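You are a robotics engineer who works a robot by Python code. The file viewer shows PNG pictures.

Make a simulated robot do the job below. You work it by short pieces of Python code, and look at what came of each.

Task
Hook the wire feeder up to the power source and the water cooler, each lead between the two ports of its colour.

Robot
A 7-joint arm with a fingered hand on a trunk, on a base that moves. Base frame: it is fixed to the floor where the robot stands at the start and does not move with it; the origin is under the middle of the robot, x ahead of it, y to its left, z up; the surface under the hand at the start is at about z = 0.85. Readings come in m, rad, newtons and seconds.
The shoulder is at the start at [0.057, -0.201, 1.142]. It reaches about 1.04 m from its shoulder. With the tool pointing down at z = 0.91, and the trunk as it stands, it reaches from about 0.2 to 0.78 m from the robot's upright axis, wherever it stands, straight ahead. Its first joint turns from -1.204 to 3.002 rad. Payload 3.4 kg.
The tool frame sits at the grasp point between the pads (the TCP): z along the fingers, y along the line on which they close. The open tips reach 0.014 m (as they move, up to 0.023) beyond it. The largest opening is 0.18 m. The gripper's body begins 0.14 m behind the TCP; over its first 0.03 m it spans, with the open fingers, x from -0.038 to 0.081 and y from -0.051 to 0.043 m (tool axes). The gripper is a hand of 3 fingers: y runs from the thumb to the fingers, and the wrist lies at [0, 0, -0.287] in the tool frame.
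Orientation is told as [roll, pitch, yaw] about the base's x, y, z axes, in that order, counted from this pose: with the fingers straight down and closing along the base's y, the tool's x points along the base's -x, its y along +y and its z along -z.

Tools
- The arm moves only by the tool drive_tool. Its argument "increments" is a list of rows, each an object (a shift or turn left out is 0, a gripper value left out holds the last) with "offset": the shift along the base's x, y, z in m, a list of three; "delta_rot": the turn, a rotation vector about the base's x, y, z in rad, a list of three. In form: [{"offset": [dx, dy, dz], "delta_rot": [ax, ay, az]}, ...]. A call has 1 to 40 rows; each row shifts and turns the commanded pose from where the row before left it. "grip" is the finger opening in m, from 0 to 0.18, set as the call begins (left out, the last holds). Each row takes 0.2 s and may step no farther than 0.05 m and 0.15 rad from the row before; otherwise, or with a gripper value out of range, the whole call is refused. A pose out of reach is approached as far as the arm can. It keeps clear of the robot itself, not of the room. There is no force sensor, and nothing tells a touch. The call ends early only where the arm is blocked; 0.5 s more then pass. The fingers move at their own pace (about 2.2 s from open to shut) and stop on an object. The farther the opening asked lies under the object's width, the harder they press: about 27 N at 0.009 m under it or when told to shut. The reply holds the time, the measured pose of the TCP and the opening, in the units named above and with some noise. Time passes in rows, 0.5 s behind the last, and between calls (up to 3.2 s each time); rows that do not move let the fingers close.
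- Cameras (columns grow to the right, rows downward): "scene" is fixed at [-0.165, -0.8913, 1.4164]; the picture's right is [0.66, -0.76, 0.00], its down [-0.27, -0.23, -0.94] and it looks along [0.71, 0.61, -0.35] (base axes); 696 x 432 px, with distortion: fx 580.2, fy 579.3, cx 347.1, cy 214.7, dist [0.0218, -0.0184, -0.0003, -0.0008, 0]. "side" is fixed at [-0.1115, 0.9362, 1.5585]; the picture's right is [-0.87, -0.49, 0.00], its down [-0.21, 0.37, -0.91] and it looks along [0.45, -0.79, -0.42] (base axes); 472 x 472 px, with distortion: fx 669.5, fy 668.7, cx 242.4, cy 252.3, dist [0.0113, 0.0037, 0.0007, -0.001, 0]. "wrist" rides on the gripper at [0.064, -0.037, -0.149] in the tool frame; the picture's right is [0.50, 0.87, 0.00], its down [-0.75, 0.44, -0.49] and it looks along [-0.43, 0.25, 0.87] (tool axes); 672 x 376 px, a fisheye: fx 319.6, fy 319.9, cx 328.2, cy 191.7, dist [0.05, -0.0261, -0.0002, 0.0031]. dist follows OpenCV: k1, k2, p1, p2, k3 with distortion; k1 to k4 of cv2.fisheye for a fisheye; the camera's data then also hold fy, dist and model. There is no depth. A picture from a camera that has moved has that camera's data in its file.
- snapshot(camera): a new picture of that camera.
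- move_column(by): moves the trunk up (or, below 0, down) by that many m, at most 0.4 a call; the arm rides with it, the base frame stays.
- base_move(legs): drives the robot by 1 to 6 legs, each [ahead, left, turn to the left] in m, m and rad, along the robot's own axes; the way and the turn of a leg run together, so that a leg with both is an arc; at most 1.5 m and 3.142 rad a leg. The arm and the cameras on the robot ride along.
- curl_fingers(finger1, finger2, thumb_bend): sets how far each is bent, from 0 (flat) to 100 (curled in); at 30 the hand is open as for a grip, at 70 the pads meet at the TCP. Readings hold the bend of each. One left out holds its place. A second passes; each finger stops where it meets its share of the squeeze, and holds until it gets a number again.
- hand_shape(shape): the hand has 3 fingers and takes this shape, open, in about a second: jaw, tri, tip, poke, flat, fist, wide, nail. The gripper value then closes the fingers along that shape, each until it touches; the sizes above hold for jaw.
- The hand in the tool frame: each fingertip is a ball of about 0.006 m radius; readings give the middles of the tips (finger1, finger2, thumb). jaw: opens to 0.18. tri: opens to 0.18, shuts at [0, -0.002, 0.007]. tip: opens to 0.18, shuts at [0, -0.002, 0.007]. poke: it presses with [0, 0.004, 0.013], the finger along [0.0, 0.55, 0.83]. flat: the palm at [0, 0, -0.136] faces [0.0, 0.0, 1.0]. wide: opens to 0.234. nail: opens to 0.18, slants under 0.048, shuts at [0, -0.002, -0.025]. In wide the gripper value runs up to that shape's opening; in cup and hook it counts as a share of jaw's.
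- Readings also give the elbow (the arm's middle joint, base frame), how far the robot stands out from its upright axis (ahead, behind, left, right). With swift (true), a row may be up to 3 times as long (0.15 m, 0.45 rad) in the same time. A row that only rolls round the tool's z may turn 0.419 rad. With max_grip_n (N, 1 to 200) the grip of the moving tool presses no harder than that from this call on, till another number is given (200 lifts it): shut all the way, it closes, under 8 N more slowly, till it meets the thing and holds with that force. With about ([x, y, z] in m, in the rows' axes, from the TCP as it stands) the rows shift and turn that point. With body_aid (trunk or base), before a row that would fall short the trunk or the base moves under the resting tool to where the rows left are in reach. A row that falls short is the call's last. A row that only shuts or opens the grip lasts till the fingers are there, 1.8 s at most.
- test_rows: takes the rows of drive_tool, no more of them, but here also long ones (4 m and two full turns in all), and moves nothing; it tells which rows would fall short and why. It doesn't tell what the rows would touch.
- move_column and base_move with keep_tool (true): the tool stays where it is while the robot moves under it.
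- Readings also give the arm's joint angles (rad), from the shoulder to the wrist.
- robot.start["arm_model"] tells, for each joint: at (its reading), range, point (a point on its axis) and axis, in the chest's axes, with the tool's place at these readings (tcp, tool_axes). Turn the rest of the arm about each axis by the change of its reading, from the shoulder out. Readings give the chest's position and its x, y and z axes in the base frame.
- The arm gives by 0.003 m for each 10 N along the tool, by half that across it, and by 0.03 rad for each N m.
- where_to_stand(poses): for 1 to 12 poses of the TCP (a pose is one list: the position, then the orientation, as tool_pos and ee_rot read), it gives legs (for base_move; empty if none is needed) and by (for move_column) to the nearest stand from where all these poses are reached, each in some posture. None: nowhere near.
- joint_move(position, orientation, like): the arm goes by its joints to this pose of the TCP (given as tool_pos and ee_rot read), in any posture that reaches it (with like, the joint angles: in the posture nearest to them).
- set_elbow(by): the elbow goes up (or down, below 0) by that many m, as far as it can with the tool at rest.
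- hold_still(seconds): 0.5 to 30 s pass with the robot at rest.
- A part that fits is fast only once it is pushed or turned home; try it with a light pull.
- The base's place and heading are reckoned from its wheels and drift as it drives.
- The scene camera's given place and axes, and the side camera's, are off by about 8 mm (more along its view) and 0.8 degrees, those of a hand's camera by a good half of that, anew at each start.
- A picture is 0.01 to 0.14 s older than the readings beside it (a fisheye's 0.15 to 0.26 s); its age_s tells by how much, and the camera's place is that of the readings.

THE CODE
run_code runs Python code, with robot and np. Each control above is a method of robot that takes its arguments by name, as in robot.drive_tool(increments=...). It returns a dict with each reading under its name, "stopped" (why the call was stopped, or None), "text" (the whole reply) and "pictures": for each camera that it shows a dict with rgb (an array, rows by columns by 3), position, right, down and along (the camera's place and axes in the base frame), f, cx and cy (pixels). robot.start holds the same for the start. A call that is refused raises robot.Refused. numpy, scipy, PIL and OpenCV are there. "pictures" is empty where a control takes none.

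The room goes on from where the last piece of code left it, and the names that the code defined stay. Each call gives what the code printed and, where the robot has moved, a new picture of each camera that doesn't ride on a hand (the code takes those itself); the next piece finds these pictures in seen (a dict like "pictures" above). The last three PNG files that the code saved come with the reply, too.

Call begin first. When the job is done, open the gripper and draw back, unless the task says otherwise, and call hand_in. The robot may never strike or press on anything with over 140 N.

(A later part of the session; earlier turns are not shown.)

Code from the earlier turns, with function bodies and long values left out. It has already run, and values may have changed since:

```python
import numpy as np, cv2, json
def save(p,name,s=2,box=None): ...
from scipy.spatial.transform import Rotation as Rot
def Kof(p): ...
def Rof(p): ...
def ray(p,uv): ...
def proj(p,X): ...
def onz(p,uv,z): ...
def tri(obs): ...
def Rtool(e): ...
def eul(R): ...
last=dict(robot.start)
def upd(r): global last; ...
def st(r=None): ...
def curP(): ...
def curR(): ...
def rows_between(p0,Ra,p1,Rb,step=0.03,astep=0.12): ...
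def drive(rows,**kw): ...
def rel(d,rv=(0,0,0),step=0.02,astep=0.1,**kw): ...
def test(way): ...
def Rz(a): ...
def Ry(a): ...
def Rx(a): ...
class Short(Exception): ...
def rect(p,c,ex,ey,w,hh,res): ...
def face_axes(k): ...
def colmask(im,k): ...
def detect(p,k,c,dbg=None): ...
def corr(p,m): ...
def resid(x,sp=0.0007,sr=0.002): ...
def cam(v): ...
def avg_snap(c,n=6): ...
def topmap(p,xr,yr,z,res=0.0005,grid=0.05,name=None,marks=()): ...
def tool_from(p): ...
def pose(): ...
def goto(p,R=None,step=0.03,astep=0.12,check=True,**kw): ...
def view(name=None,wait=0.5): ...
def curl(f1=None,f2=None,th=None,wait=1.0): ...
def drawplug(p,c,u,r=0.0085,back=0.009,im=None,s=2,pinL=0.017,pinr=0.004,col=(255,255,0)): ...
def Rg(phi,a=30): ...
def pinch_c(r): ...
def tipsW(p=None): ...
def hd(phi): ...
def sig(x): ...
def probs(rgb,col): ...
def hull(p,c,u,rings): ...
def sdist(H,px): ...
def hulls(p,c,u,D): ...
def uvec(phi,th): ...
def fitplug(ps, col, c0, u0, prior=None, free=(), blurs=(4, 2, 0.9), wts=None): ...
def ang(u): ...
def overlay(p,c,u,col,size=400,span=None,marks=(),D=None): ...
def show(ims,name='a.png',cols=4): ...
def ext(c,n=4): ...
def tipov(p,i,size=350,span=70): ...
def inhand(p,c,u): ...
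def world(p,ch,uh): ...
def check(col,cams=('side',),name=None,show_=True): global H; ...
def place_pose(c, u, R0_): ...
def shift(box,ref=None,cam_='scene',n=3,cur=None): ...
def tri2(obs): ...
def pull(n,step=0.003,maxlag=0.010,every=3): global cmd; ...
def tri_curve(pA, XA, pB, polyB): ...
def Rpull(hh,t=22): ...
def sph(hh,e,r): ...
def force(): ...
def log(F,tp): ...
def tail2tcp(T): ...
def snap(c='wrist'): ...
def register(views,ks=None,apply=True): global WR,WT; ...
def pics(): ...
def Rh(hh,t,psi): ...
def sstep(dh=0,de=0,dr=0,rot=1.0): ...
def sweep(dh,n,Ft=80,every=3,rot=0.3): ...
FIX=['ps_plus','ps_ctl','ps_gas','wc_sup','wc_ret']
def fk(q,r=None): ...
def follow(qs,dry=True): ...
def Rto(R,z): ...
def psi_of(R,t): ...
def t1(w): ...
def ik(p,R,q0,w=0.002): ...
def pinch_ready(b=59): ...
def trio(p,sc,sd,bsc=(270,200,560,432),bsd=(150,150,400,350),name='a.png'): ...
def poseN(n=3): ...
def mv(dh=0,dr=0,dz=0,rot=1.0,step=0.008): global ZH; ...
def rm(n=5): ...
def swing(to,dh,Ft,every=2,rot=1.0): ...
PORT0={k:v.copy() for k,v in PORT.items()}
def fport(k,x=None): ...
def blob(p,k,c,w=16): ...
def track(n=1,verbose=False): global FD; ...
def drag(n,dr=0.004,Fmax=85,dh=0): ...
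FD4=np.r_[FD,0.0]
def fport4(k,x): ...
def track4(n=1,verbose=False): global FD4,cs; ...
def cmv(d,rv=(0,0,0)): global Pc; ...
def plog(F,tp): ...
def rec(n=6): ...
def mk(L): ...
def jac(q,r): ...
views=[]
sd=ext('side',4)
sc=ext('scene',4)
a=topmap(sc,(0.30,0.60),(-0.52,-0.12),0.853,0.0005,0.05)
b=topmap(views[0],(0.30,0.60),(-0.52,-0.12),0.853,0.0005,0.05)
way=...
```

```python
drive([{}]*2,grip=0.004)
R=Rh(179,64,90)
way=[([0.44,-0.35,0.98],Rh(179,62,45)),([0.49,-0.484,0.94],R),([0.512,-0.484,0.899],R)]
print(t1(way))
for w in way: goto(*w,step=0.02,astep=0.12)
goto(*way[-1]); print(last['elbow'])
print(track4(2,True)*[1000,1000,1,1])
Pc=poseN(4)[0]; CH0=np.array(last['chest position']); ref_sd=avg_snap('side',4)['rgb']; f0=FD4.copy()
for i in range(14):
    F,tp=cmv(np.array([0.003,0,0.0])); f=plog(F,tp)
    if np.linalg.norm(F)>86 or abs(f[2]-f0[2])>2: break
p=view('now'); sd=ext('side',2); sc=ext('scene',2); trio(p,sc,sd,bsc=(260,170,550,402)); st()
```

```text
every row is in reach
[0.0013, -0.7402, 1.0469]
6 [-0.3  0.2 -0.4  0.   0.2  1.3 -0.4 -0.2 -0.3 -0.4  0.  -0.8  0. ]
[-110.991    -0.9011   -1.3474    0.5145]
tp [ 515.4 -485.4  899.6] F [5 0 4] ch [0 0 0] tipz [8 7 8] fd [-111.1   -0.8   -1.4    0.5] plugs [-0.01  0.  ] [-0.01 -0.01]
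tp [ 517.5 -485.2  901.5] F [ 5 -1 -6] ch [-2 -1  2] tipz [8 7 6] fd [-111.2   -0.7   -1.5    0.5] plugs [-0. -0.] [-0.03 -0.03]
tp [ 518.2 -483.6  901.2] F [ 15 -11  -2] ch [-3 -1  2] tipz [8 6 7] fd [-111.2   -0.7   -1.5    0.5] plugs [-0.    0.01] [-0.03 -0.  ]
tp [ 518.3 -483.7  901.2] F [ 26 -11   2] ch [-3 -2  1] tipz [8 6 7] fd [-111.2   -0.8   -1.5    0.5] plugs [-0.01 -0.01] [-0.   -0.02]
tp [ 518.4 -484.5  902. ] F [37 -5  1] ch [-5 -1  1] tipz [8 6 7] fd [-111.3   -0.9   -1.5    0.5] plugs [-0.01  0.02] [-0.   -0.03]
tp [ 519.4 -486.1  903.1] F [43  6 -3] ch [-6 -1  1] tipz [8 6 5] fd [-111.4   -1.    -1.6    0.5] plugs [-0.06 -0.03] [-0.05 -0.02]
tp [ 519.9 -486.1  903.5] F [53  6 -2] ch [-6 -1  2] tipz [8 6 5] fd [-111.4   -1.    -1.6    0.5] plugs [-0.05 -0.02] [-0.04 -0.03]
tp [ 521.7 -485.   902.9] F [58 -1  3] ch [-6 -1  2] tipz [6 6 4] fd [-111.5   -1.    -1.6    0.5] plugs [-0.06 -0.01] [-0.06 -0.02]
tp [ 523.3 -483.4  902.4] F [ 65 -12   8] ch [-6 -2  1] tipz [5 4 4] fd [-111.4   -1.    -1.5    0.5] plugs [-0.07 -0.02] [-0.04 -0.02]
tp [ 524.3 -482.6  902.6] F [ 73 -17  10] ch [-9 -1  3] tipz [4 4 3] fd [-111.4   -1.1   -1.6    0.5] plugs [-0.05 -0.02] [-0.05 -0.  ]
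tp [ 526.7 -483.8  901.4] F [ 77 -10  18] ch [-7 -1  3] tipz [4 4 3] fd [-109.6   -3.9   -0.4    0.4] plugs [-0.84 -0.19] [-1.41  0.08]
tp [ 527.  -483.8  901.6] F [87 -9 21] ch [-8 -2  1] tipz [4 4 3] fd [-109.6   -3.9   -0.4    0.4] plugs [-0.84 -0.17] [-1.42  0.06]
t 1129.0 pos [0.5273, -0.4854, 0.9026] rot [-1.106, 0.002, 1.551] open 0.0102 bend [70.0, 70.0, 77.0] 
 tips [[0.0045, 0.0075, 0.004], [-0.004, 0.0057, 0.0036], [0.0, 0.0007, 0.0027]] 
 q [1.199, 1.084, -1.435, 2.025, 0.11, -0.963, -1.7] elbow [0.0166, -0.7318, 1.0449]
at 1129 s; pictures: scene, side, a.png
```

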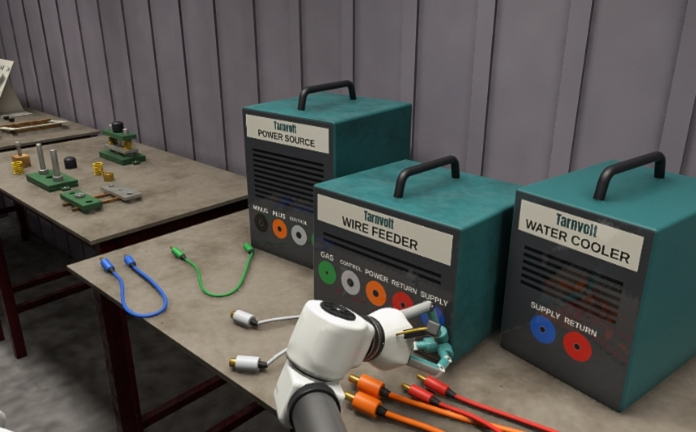

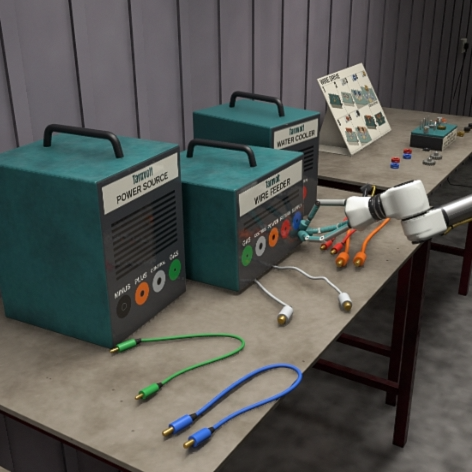

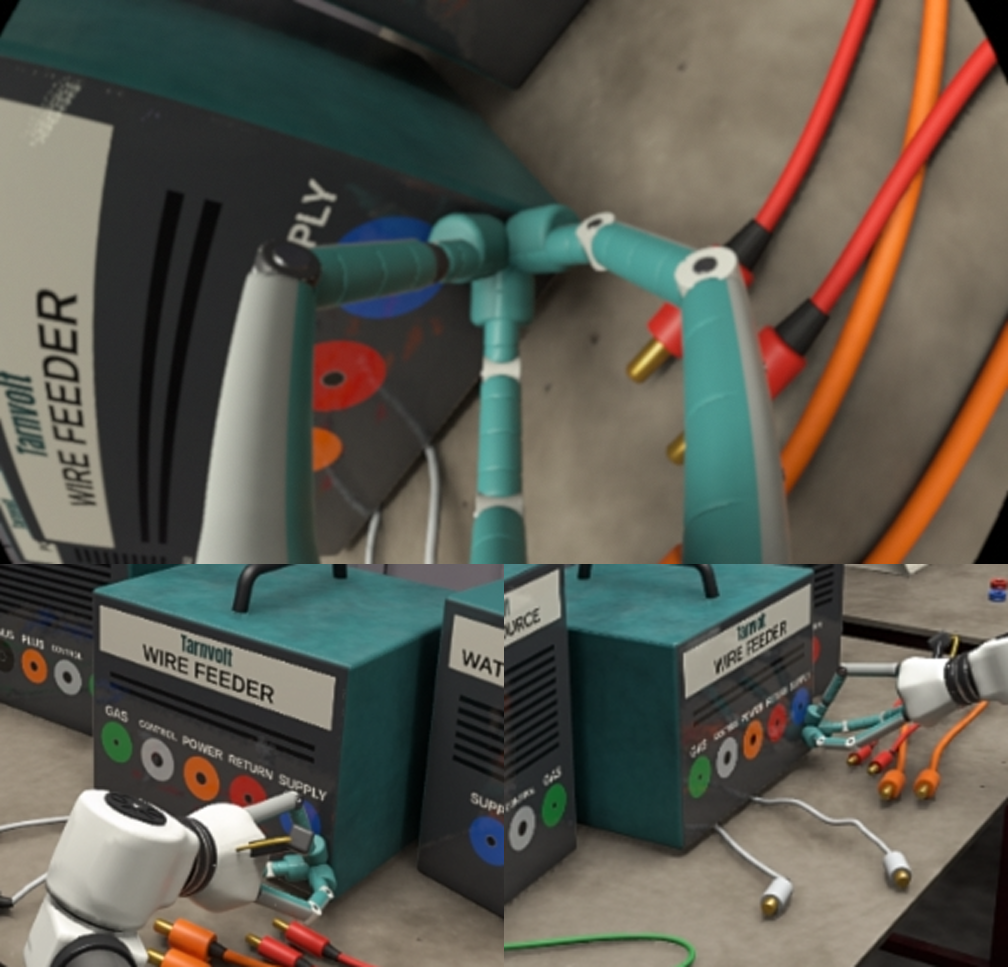

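```python
for i in range(6): F,tp=cmv(np.array([-0.007,0,0.0]))
drive([{}]*2,grip=0.02); drive([{}]*2,grip=0.004)
def fpt(y,z,x=None):
    # point on the feeder's face, y from its centre line, z world
    x=FD4 if x is None else x
    P=fport4('wf_pow',x); hdg=-1.4+x[2]; return P+Rz(hdg)@np.array([(z-P[2])*np.tan(np.radians(1.4)),y,z-P[2]]),hdg
def approach(y,z=1.068,psi=0,tilt=90,gap=0.022):
    global Pc,CH0,ref_sd
    P,hdg=fpt(y,z); R=Rh(180+hdg,tilt,psi); n=Rz(hdg)@[1,0,0]
    tp,tR=pose()
    way=[([min(tp[0],P[0]-0.06),(tp[1]+P[1])/2,(tp[2]+P[2])/2],Rot.from_matrix([tR,R]).mean().as_matrix()),(P-0.06*n,R),(P-gap*n,R)]
    t=t1(way+[(P+0.06*n,R)])
    if not t.startswith('every'): raise Short(t)
    for w in way: goto(*w,step=0.02,astep=0.12)
    goto(*way[-1]); print('elbow',last['elbow'])
    Pc=poseN(4)[0]; CH0=np.array(last['chest position']); ref_sd=avg_snap('side',3)['rgb']
def walk(sgn,yaw_to,nmax=40,cap=92,kz=0.55,ky=0.15,every=2,dx=0.0025):
    F=np.zeros(3); f0=FD4.copy(); out='steps'
    for i in range(nmax):
        d=np.array([dx,0,0.0])
        if F[0]>12:
            d[1]=np.clip((-sgn*ky*F[0]-F[1])/6667*0.6,-0.003,0.003); d[2]=np.clip((kz*F[0]-F[2])/6667*0.6,-0.002,0.0015)
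        F,tp=cmv(d)
        f=plog(F,tp) if i%every==every-1 or np.linalg.norm(F)>cap-8 else FD4
        if np.linalg.norm(F)>cap: out='cap'; break
        if (f[2]-yaw_to)*sgn>0: out='yaw'; break
        if f[3]>2.2 or tp[2]>1.083+f[3]*0.004: out='high'; break
    print('end:',out); return F
track4(2); approach(-0.140)
walk(+1,3.0,nmax=22)
p=view('now'); sd=ext('side',2); sc=ext('scene',2); trio(p,sc,sd,bsc=(260,170,550,402)); st()
```

```text
elbow [-0.0089, -0.7224, 0.9876]
tp [ 524.  -478.8 1067.7] F [-1 -7  1] ch [-1 -1  0] tipz [7 7 7] fd [-110.2   -4.1   -0.2    0.4] plugs [-0.01  0.01] [-0.03 -0.05]
tp [ 526.6 -478.8 1068.8] F [ 7 -6 -7] ch [-1 -1  0] tipz [7 7 7] fd [-110.2   -4.1   -0.2    0.4] plugs [-0.02  0.02] [-0.02 -0.04]
tp [ 525.9 -477.3 1068.7] F [26 -9  3] ch [-4 -1  0] tipz [7 7 7] fd [-109.4   -5.    -0.4    0.3] plugs [-0.01 -0.  ] [-0.02 -0.04]
tp [ 528.6 -479.5 1068.2] F [34  2 20] ch [-4 -2 -1] tipz [5 4 5] fd [-109.3   -5.2   -0.4    0.3] plugs [0.05 0.03] [-0.07 -0.05]
tp [ 529.5 -480.3 1070. ] F [48  2 14] ch [-6 -3  0] tipz [5 4 5] fd [-108.9   -5.7   -0.2    0.4] plugs [-0.06  0.05] [-0.43 -0.03]
tp [ 533.6 -482.7 1070.6] F [51  2 21] ch [-7 -3  0] tipz [4 4 5] fd [-107.8   -8.4    0.4    0.3] plugs [-0.9  -0.22] [-1.81  0.02]
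tp [ 540.3 -487.3 1072. ] F [45 20 16] ch [-7 -5 -1] tipz [5 4 5] fd [-104.1  -14.5    2.1    0.4] plugs [-3.42 -0.95] [-5.84  0.13]
tp [ 545.7 -490.5 1071.8] F [44 11 21] ch [-6 -4  0] tipz [5 4 5] fd [-101.6  -19.7    3.5    0.3] plugs [-5.7  -1.49] [-9.49  0.17]
end: yaw
t 1154.5 pos [0.5458, -0.4934, 1.0721] rot [-0.786, -1.568, 0.738] open 0.0089 bend [71.0, 71.0, 68.0] 
 tips [[0.005, -0.0005, 0.0047], [-0.002, 0.0011, 0.0041], [0.0003, -0.0064, 0.0052]] 
 q [0.909, 0.998, -0.956, 2.019, -0.316, -0.918, -0.133] elbow [0.0095, -0.7137, 0.987]
at 1154 s; pictures: scene, side, a.png
```

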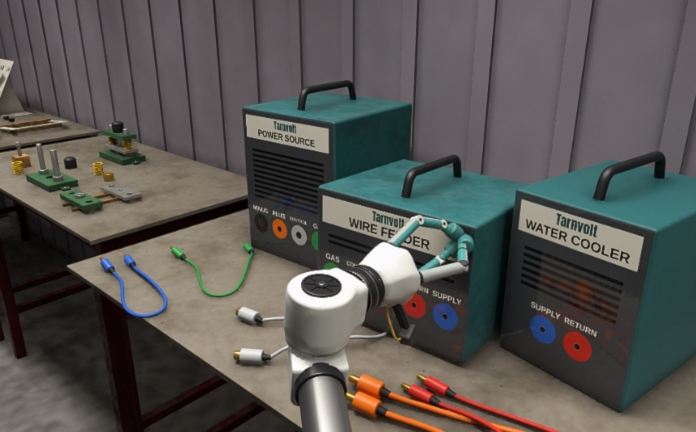

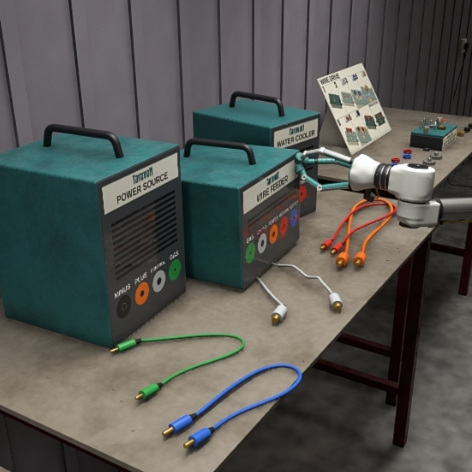

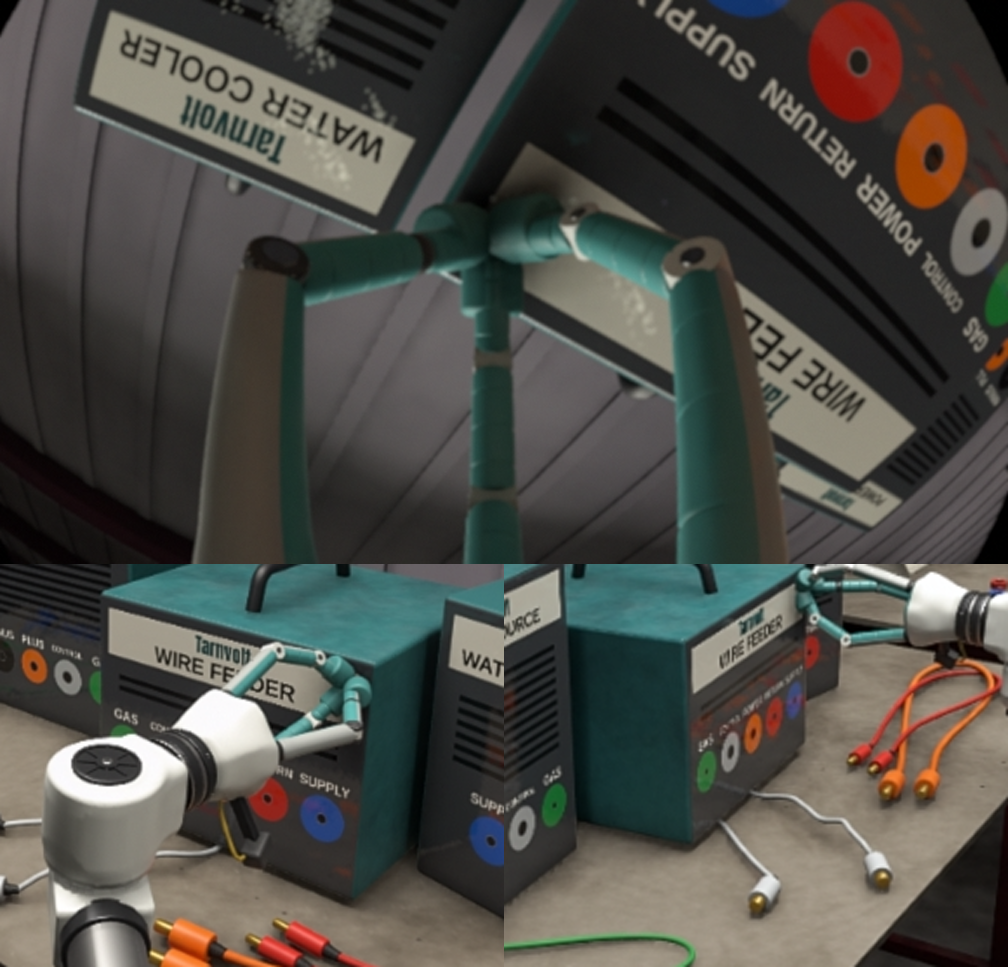

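```python
def backoff():
    F,tp=cmv(np.array([-0.004,0,-0.002]))
    F,tp=cmv(np.array([-0.004,0,-0.001]))
    rel([-0.05,0,0],step=0.01); drive([{}]*2,grip=0.02); drive([{}]*2,grip=0.004)
backoff()
print(track4(3,True)*[1000,1000,1,1])
approach(+0.138,gap=0.03)
print(track4(3,True)*[1000,1000,1,1])
sd=ext('side',4); sc=ext('scene',4); p=view()
a=topmap(sc,(0.30,0.62),(-0.45,-0.10),0.853,0.0005,0.05); b=topmap(sd,(0.30,0.62),(-0.45,-0.10),0.853,0.0005,0.05)
show([a,b],'a.png',2); save(p,'b.png',1.5)
```

```text
4 [-0.1  0.2 -0.   0.1 -0.  -0.  -0.2 -0.4  0. ]
[-102.6237  -18.1901    3.639     0.4113]
goto err [ 0.     -0.0019  0.0027] 0.007 None
elbow [0.1253, -0.5418, 0.9262]
6 [-0.2  0.4 -0.   0.3  0.   0.1 -0.1 -0.1 -0.4 -0.2 -0.1 -2.   0. ]
[-101.9974  -17.7381    3.5744    0.4185]
at 1166 s; pictures: scene, side, a.png, b.png
```

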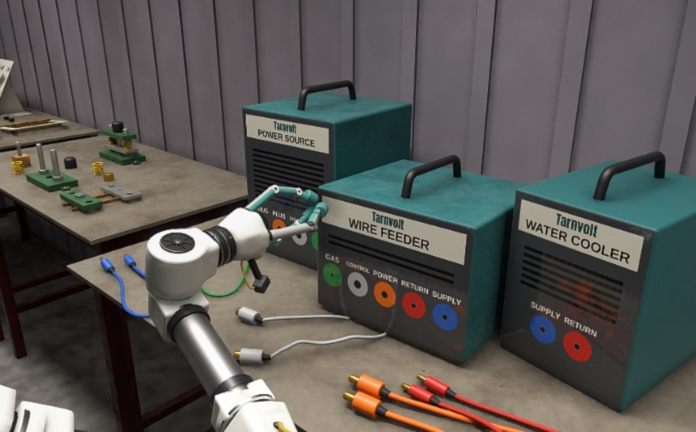

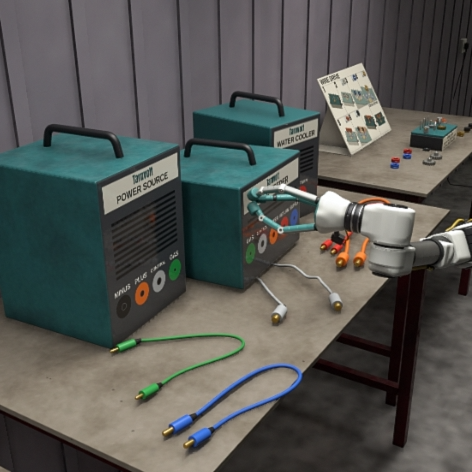

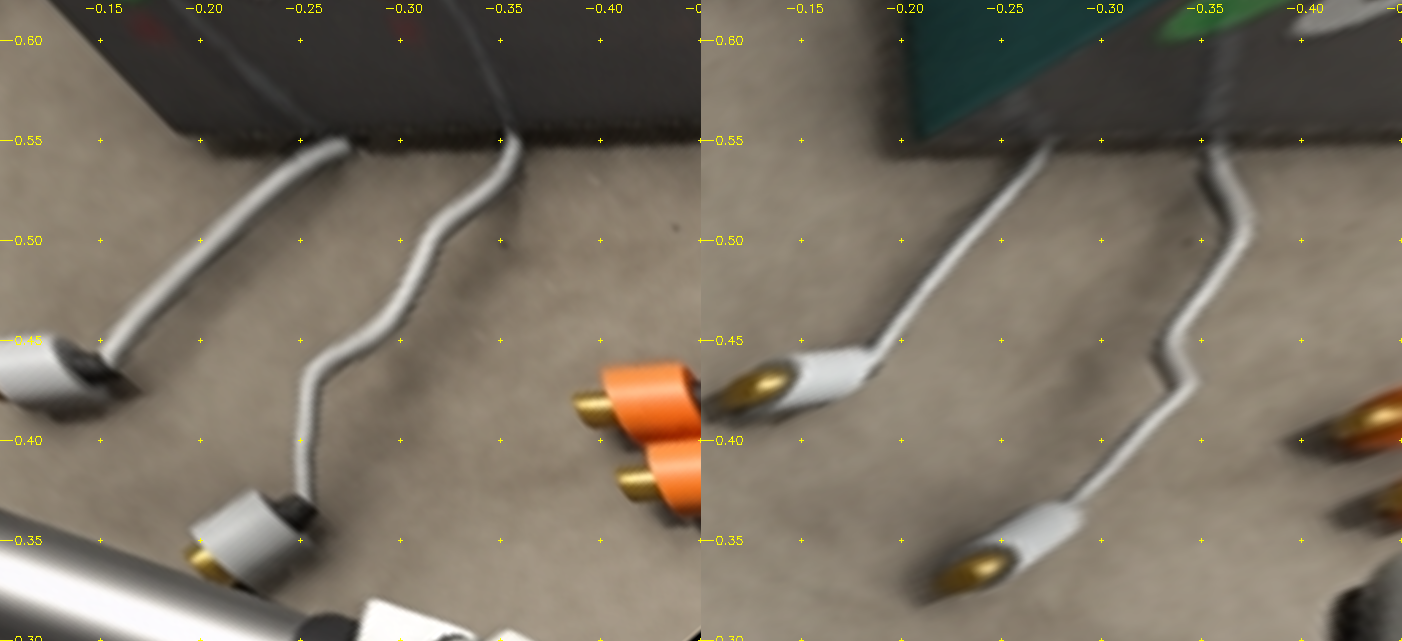

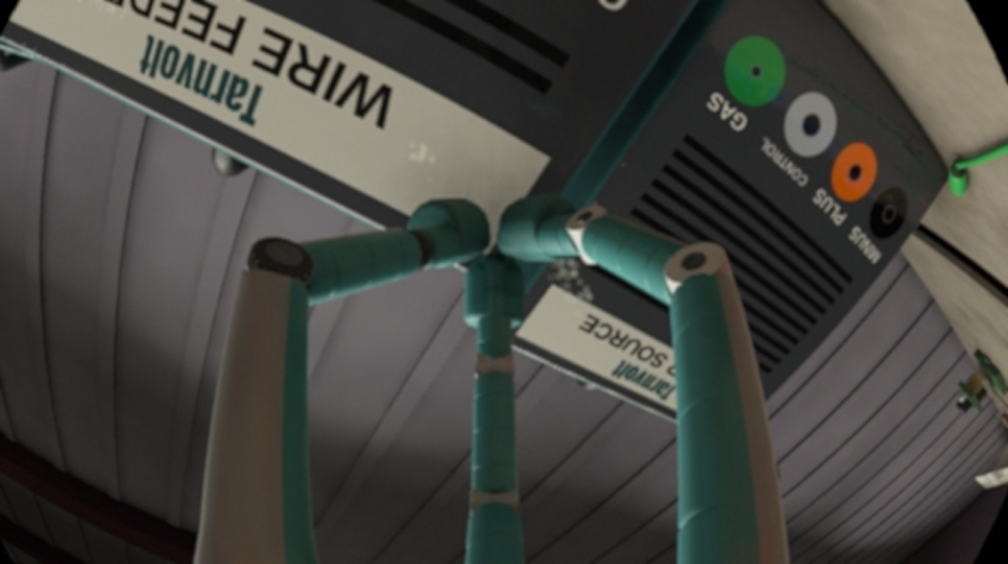

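```python
upd(robot.set_elbow(by=0.12)); print(last['elbow'])
approach(+0.012,z=1.076,tilt=92,gap=0.018)
f0=track4(2).copy(); print(f0*[1000,1000,1,1])
F=np.zeros(3); z0=None
for i in range(26):
    d=np.array([0.0025 if F[0]<55 else 0.0015,0,0.0])
    if F[0]>10:
        if z0 is None: z0=tp[2]
        d[1]=np.clip(-F[1]/6667*0.4,-0.001,0.001); d[2]=np.clip((0.8*(F[0]+5)-F[2])/6667*0.7,-0.001,0.002)
    F,tp=cmv(d); f=plog(F,tp) if F[0]>30 else f0
    if np.linalg.norm(F)>108 or f[3]>f0[3]+1.0 or f[0]>f0[0]+0.005 or (z0 and tp[2]>z0+0.009): break
p=view('now'); sd=ext('side',2); sc=ext('scene',2); trio(p,sc,sd,bsc=(230,170,520,402)); st()
```

```text
[0.1666, -0.5811, 1.0401]
elbow [0.0974, -0.6806, 1.0611]
[-102.1958  -18.2943    3.5077    0.3616]
tp [ 538.1 -344.9 1076.1] F [35  2 19] ch [-3 -1  1] tipz [7 7 6] fd [-102.4  -18.5    3.4    0.5] plugs [0.1  0.06] [0.08 0.01]
tp [ 538.2 -345.2 1075.2] F [43  3 34] ch [-5 -1  0] tipz [7 7 6] fd [-102.5  -18.6    3.4    0.5] plugs [0.1  0.07] [0.08 0.01]
tp [ 538.5 -342.9 1076.1] F [ 50 -14  31] ch [-6 -2  0] tipz [7 7 6] fd [-102.3  -18.6    3.4    0.5] plugs [0.15 0.09] [ 0.29 -0.07]
tp [ 538.7 -343.7 1076.2] F [58 -3 39] ch [-6 -3  1] tipz [7 7 6] fd [-102.3  -18.5    3.5    0.6] plugs [0.15 0.1 ] [ 0.29 -0.06]
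tp [ 537.8 -344.3 1076. ] F [66  2 48] ch [-6 -3  1] tipz [7 7 8] fd [-102.4  -18.5    3.5    0.6] plugs [0.15 0.11] [ 0.28 -0.08]
tp [ 538.5 -344.  1076.8] F [68 -1 48] ch [-7 -2  1] tipz [7 7 8] fd [-102.4  -18.5    3.5    0.6] plugs [0.14 0.09] [ 0.3  -0.08]
tp [ 539.9 -344.  1077.7] F [69 -1 50] ch [-7 -2  1] tipz [7 7 7] fd [-102.6  -18.7    3.4    0.8] plugs [0.18 0.15] [ 0.39 -0.08]
tp [ 540.9 -343.3 1079.6] F [70 -5 43] ch [-7 -2  1] tipz [7 7 7] fd [-102.3  -18.6    3.4    1.1] plugs [0.26 0.1 ] [ 0.52 -0.14]
tp [ 541.9 -343.2 1080.1] F [72 -4 52] ch [-8 -2  1] tipz [7 7 7] fd [-102.5  -18.7    3.4    1.2] plugs [0.12 0.12] [ 0.55 -0.11]
tp [ 541.7 -344.5 1081.2] F [78  6 51] ch [-7 -4  0] tipz [7 7 7] fd [-102.7  -18.7    3.4    1.5] plugs [0.24 0.12] [ 1.09 -0.13]
t 1181.4 pos [0.5409, -0.3466, 1.0821] rot [3.093, -1.566, -3.066] open 0.0047 bend [69.0, 69.0, 69.0] 
 tips [[0.0072, 0.0039, 0.007], [-0.0069, 0.0051, 0.0066], [-0.0001, -0.0082, 0.0069]] 
 q [1.443, 0.843, -1.606, 2.035, -0.309, -1.182, 0.129] elbow [0.1049, -0.6718, 1.0664]
at 1181 s; pictures: scene, side, a.png
```

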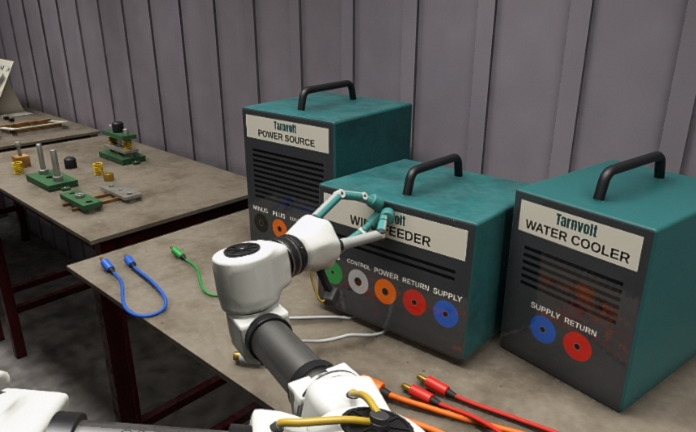

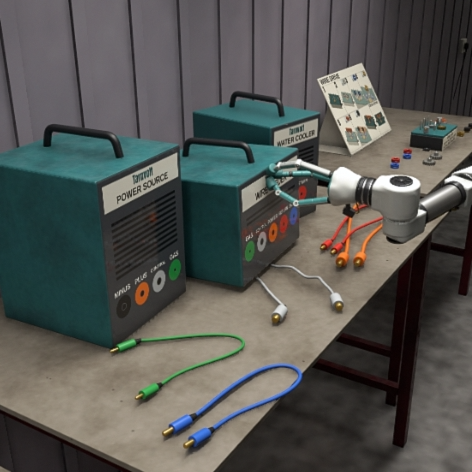

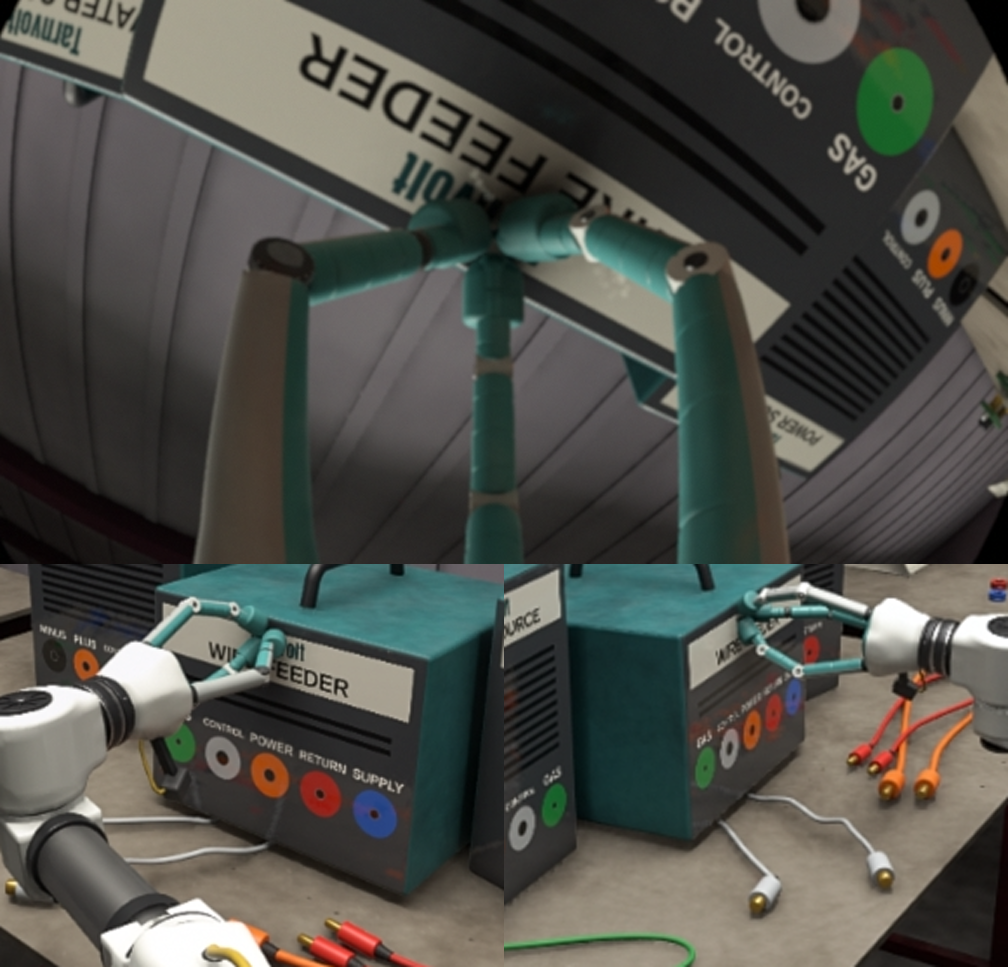

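```python
ZT=1.0815
def lpush(n,dx=0.002,dy=0.0,cap=112,stop=None,every=1):
    global F,tp,f
    for i in range(n):
        d=np.array([dx,dy,np.clip((ZT-tp[2])*0.8,-0.002,0.0015)])
        F,tp=cmv(d); f=plog(F,tp) if i%every==every-1 else FD4
        if np.linalg.norm(F)>cap: print('cap'); return False
        if f[3]>2.6 or f[3]<0.95: print('pitch'); return False
        if stop and stop(f): print('stop'); return False
    return True
lpush(14,stop=lambda f:f[0]>-0.09)
```

```text
tp [ 542.7 -343.1 1082.5] F [81 -3 44] ch [-8 -4  0] tipz [7 7 7] fd [-102.8  -18.8    3.4    1.7] plugs [0.19 0.1 ] [ 1.04 -0.15]
tp [ 543.  -343.6 1082.7] F [87  0 38] ch [-8 -3  0] tipz [7 7 7] fd [-102.6  -18.8    3.5    1.9] plugs [-0.05  0.06] [-1.93  0.02]
tp [ 543.1 -344.9 1082.7] F [93  9 31] ch [-10  -3   1] tipz [7 7 6] fd [-102.7  -18.9    3.4    2. ] plugs [-0.02  0.06] [-1.93  0.01]
tp [ 543.9 -343.2 1084.4] F [97 -3 12] ch [-10  -3   1] tipz [7 7 6] fd [-102.3  -18.7    3.4    2.2] plugs [0.05 0.06] [-1.92 -0.01]
tp [ 545.2 -343.7 1083.9] F [99  1  2] ch [-11  -4   0] tipz [7 7 6] fd [-102.3  -18.6    3.3    2.2] plugs [0.05 0.05] [-1.91  0.02]
tp [ 548.  -339.8 1081.2] F [ 98 -26   8] ch [-11  -2   0] tipz [7 7 7] fd [-97.8 -11.5   2.    1.6] plugs [-0.36  0.09] [-3.69  0.08]
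tp [ 548.2 -337.7 1081.2] F [104 -41   9] ch [-10   0   1] tipz [6 7 6] fd [-97.4 -11.7   1.9   1.6] plugs [-0.41  0.11] [-3.42  0.07]
cap
at 1187 s; pictures: scene, side
```

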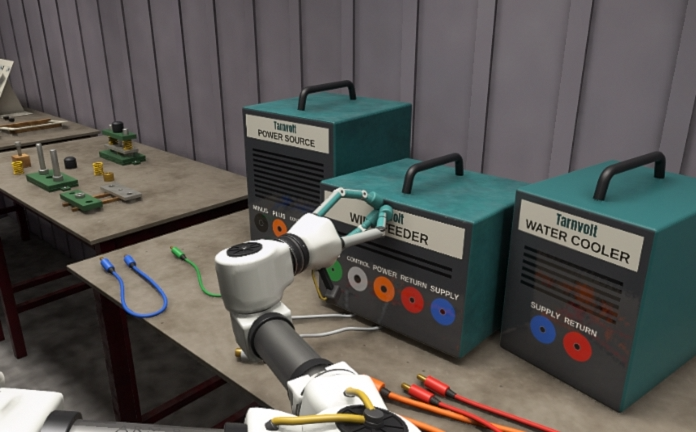

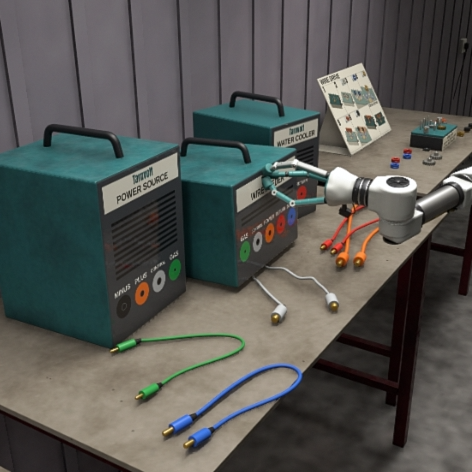

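```python
def lwalk(sgn,yaw_to,nmax=16,Fx=84,cap=110,xstop=-0.001,ds=0.003,pt=1.6):
    global F,tp,f,ZT
    for i in range(nmax):
        a=np.array([0.16,-sgn*0.28]); a=a/np.linalg.norm(a)*ds
        d=np.array([a[0]+np.clip((Fx-F[0])/3333*0.5,-0.003,0.001),a[1],np.clip((ZT-tp[2])*0.8,-0.002,0.0015)])
        if -sgn*F[1]>35: d[1]=0
        F,tp=cmv(d); f=plog(F,tp)
        ZT=min(ZT+np.clip((pt-f[3])*0.0015,-0.001,0.001),1.092)
        if np.linalg.norm(F)>cap: print('cap'); return False
        if f[3]>2.8 or f[3]<0.7: print('pitch'); return False
        if f[0]>xstop: print('there'); return False
        if (f[2]-yaw_to)*sgn>0: return True
    print('steps'); return False
F,tp=cmv(np.array([-0.002,0.004,0.001])); f=plog(F,tp)
ok=lwalk(-1,-2.5)
p=view('now'); sd=ext('side',2); sc=ext('scene',2); trio(p,sc,sd,bsc=(230,170,520,402)); st()
```

```text
tp [ 547.9 -335.6 1080.8] F [ 98 -28  18] ch [-10   1   1] tipz [7 7 7] fd [-97.4 -11.8   1.9   1.5] plugs [-0.43  0.06] [-3.45  0.07]
tp [ 548.  -335.4 1080.8] F [ 95 -11  22] ch [-10  -2   1] tipz [7 7 7] fd [-97.4 -11.7   1.9   1.5] plugs [-0.43  0.1 ] [-3.43  0.09]
tp [ 548.5 -335.6 1081.7] F [92  9 21] ch [-9 -3  1] tipz [7 7 7] fd [-97.8 -11.9   1.9   1.7] plugs [-0.42  0.08] [-3.43  0.1 ]
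tp [ 548.7 -332.8 1081.5] F [93  8 21] ch [-10  -5   1] tipz [7 7 7] fd [-95.7  -9.    1.5   1.4] plugs [-0.51  0.13] [-4.36  0.11]
tp [ 549.9 -331.7 1081.6] F [89 18 22] ch [-10  -5   1] tipz [8 7 8] fd [-94.9  -7.1   1.    1.3] plugs [-0.46  0.14] [-4.61  0.13]
tp [ 550.7 -328.7 1081.8] F [89 15 24] ch [-10  -5   1] tipz [7 7 8] fd [-93.   -3.9   0.4   1.3] plugs [-0.63  0.15] [-5.23  0.13]
tp [ 552.7 -324.8 1080.4] F [85  6 38] ch [-10  -5   1] tipz [7 7 8] fd [-91.5  -1.2  -0.1   1.3] plugs [-0.73  0.14] [-5.57  0.18]
tp [ 554.7 -323.  1082.8] F [83 11 33] ch [-9 -5  1] tipz [7 7 8] fd [-90.1   1.4  -0.7   1.3] plugs [-1.02  0.12] [-6.18  0.16]
tp [ 555.3 -318.3 1083. ] F [86 -3 35] ch [-9 -4  1] tipz [7 7 7] fd [-88.6   3.9  -1.2   1.3] plugs [-1.28  0.08] [-6.62  0.18]
tp [ 558.1 -316.2 1083.2] F [81  0 39] ch [-9 -3  0] tipz [7 7 7] fd [-86.5   7.6  -2.    1.3] plugs [-1.62 -0.05] [-7.53  0.23]
tp [ 559.  -314.  1085.9] F [84  3 27] ch [-9 -3  0] tipz [7 7 7] fd [-85.9   9.   -2.3   1.5] plugs [-1.85 -0.1 ] [-7.61  0.21]
tp [ 560.7 -310.5 1084.4] F [83 -3 29] ch [-10  -3   0] tipz [8 7 7] fd [-84.   12.   -2.9   1.3] plugs [-2.13 -0.17] [-8.43  0.24]
t 1197.4 pos [0.5617, -0.3137, 1.0855] rot [-2.872, -1.559, 2.899] open 0.0056 bend [69.0, 69.0, 69.0] 
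 tips [[0.007, 0.0056, 0.0074], [-0.0075, 0.0038, 0.0073], [0.0004, -0.0082, 0.007]] 
 q [1.452, 0.738, -1.604, 1.95, -0.298, -1.203, 0.117] elbow [0.1309, -0.6434, 1.0652]
at 1197 s; pictures: scene, side, a.png
```

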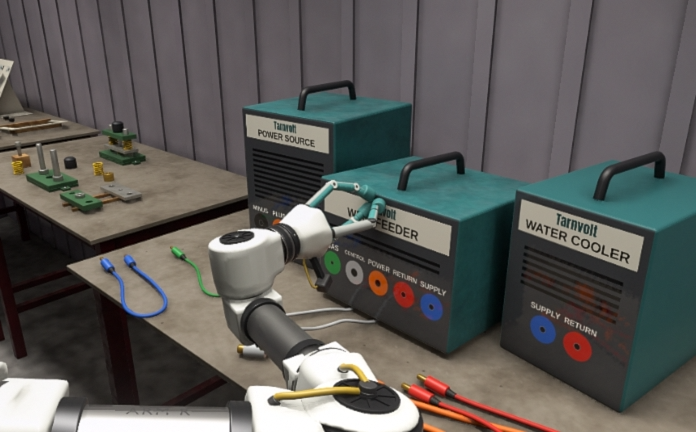

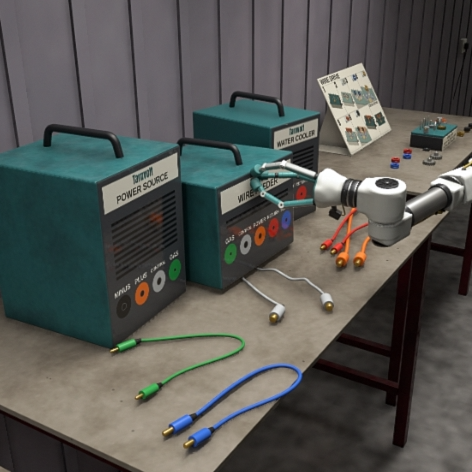

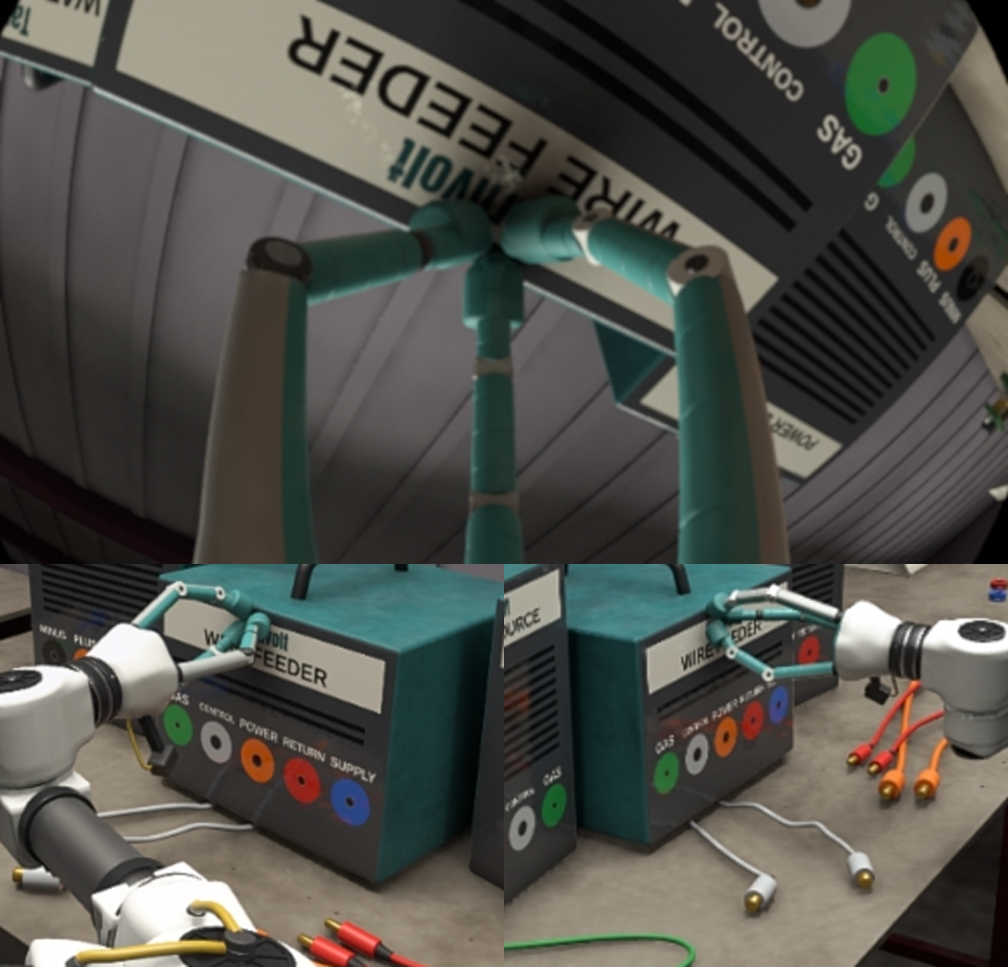

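```python
for i in range(8):
    F,tp=cmv(np.array([0.0006,-0.0005,0.002])); f=plog(F,tp)
    if f[3]>3.0: break
ZT=tp[2]
sd=ext('side',3); sc=ext('scene',3); p=view()
a=topmap(sc,(0.30,0.62),(-0.45,-0.10),0.853,0.0005,0.05); b=topmap(sd,(0.30,0.62),(-0.45,-0.10),0.853,0.0005,0.05)
show([a,b],'a.png',2)
```

```text
tp [ 561.  -311.6 1085.5] F [85  1 35] ch [-10  -3   0] tipz [7 7 7] fd [-84.   12.1  -2.9   1.4] plugs [-2.24 -0.21] [-8.32  0.27]
tp [ 563.  -311.6 1086.9] F [80 -2 40] ch [-10  -3   0] tipz [9 7 7] fd [-83.8  12.2  -2.9   1.6] plugs [-2.5  -0.28] [-7.58  0.21]
tp [ 563.7 -311.6 1087.3] F [80 -5 51] ch [-7 -2  1] tipz [6 7 7] fd [-83.8  12.2  -2.9   1.8] plugs [-2.77 -0.33] [-7.63  0.19]
tp [ 565.  -310.5 1088.5] F [ 77 -16  56] ch [-7 -2  1] tipz [7 7 7] fd [-83.9  12.2  -2.9   2.1] plugs [-2.5  -0.28] [-7.63  0.19]
tp [ 566.2 -310.4 1090.7] F [ 76 -20  55] ch [-7 -2  1] tipz [8 7 7] fd [-83.8  12.2  -3.    2.4] plugs [-1.84 -0.05] [-7.37  0.17]
tp [ 567.3 -311.7 1091.2] F [ 74 -15  65] ch [-6 -2  1] tipz [8 7 7] fd [-83.9  12.2  -3.    2.7] plugs [-1.33  0.02] [-7.38  0.18]
tp [ 568.2 -311.3 1093.6] F [ 73 -20  63] ch [-6 -1  1] tipz [8 7 7] fd [-83.8  12.1  -2.9   3. ] plugs [-0.31  0.24] [-7.39  0.17]
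at 1203 s; pictures: scene, side, a.png
```

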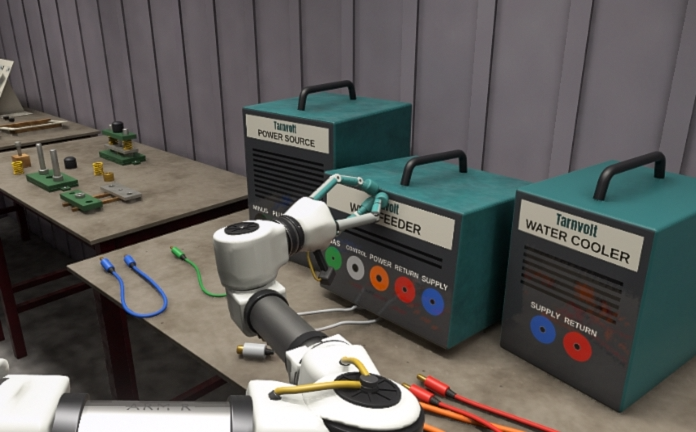

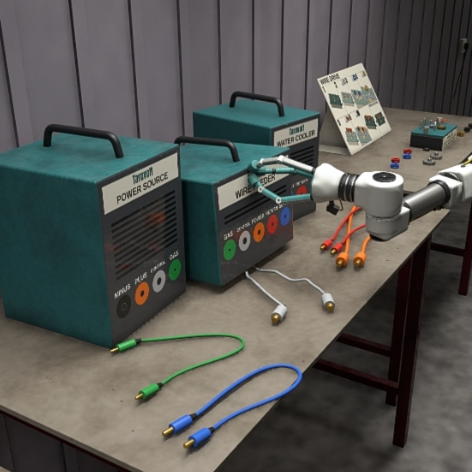

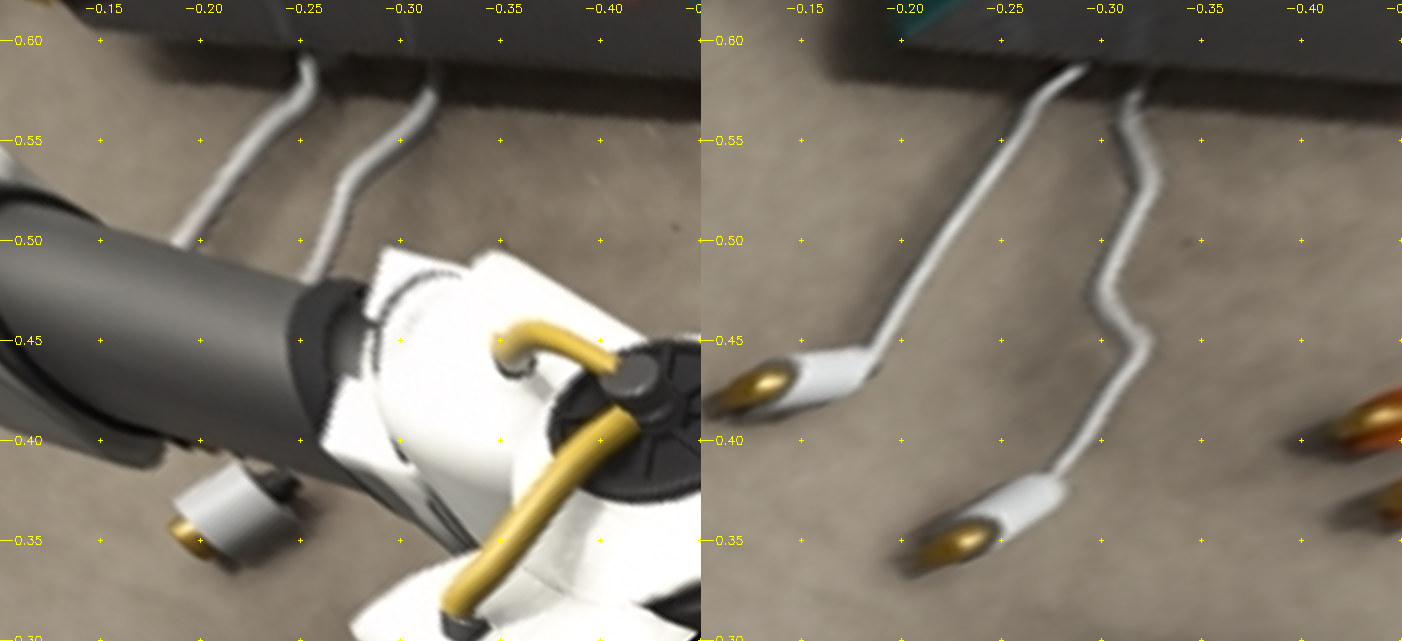

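```python
def lwalk(sgn,yaw_to,nmax=18,Fx=82,cap=110,xstop=-0.001,ds=0.003,pt=3.0,every=2):
    global F,tp,f,ZT
    for i in range(nmax):
        a=np.array([0.16,-sgn*0.28]); a=a/np.linalg.norm(a)*ds
        d=np.array([a[0]+np.clip((Fx-F[0])/3333*0.5,-0.003,0.001),a[1],np.clip((ZT-tp[2])*0.8,-0.002,0.0015)])
        if -sgn*F[1]>35: d[1]=0
        F,tp=cmv(d); f=plog(F,tp) if i%every==0 else track4(1)
        ZT=ZT+np.clip((pt-f[3])*0.0015,-0.001,0.001)
        if np.linalg.norm(F)>cap: print('cap',F); return False
        if f[3]>pt+1.2 or f[3]<pt-1.2: print('pitch',f); return False
        if tp[2]-f[3]*0.0049>1.084: print('near top edge'); return False
        if f[0]>xstop: print('there'); return False
        if (f[2]-yaw_to)*sgn>0: return True
    print('steps'); return False
ok=lwalk(+1,2.5)
plog(F,tp)
sd=ext('side',3); sc=ext('scene',3); p=view()
a=topmap(sc,(0.30,0.62),(-0.45,-0.10),0.853,0.0005,0.05); b=topmap(sd,(0.30,0.62),(-0.45,-0.10),0.853,0.0005,0.05)
show([a,b],'a.png',2); save(p,'b.png',1.5)
```

```text
tp [ 569.9 -313.6 1092.4] F [ 76 -23  70] ch [-6 -1  1] tipz [4 7 5] fd [-83.7  12.1  -3.    2.9] plugs [-0.28  0.23] [-7.41  0.19]
tp [ 572.7 -313.8 1095.9] F [ 83 -40  46] ch [-8  0  1] tipz [4 5 3] fd [-83.2  12.2  -3.4   3.3] plugs [-0.25  0.23] [-7.43  0.2 ]
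tp [ 573.5 -316.1 1095.4] F [ 88 -42  22] ch [-9  0  3] tipz [4 4 3] fd [-83.1  12.1  -3.4   3.1] plugs [-0.28  0.22] [-7.46  0.22]
tp [ 571.9 -315.3 1094.4] F [ 97 -48   1] ch [-10   0   1] tipz [3 4 3] fd [-83.2  12.1  -3.3   2.9] plugs [-0.24  0.21] [-7.46  0.21]
tp [ 570.5 -315.8 1092.8] F [ 97 -45  -1] ch [-11   0   1] tipz [3 4 3] fd [-83.3  12.1  -3.4   2.7] plugs [-0.2   0.23] [-7.47  0.21]
tp [ 569.3 -316.2 1091.7] F [ 96 -42  22] ch [-10   0   1] tipz [3 4 3] fd [-83.4  12.1  -3.3   2.4] plugs [-0.13  0.28] [-7.44  0.22]
tp [ 572.3 -315.9 1093.8] F [ 86 -44  28] ch [-10   2   2] tipz [3 4 3] fd [-83.1  12.2  -3.4   2.9] plugs [-0.14  0.26] [-7.41  0.16]
tp [ 573.  -316.5 1096.1] F [ 89 -40  22] ch [-9  0  2] tipz [3 4 3] fd [-83.8  12.4  -2.7   3.2] plugs [-0.11  0.27] [-7.44  0.19]
tp [ 573.2 -316.5 1096.3] F [ 91 -40  15] ch [-9  0  2] tipz [3 4 3] fd [-83.8  12.4  -2.7   3.2] plugs [-0.1   0.26] [-7.43  0.19]
steps
tp [ 572.8 -316.5 1095.9] F [ 93 -41  12] ch [-10   0   2] tipz [3 4 3] fd [-83.8  12.4  -2.7   3.1] plugs [-0.1   0.27] [-7.46  0.19]
at 1213 s; pictures: scene, side, a.png, b.png
```

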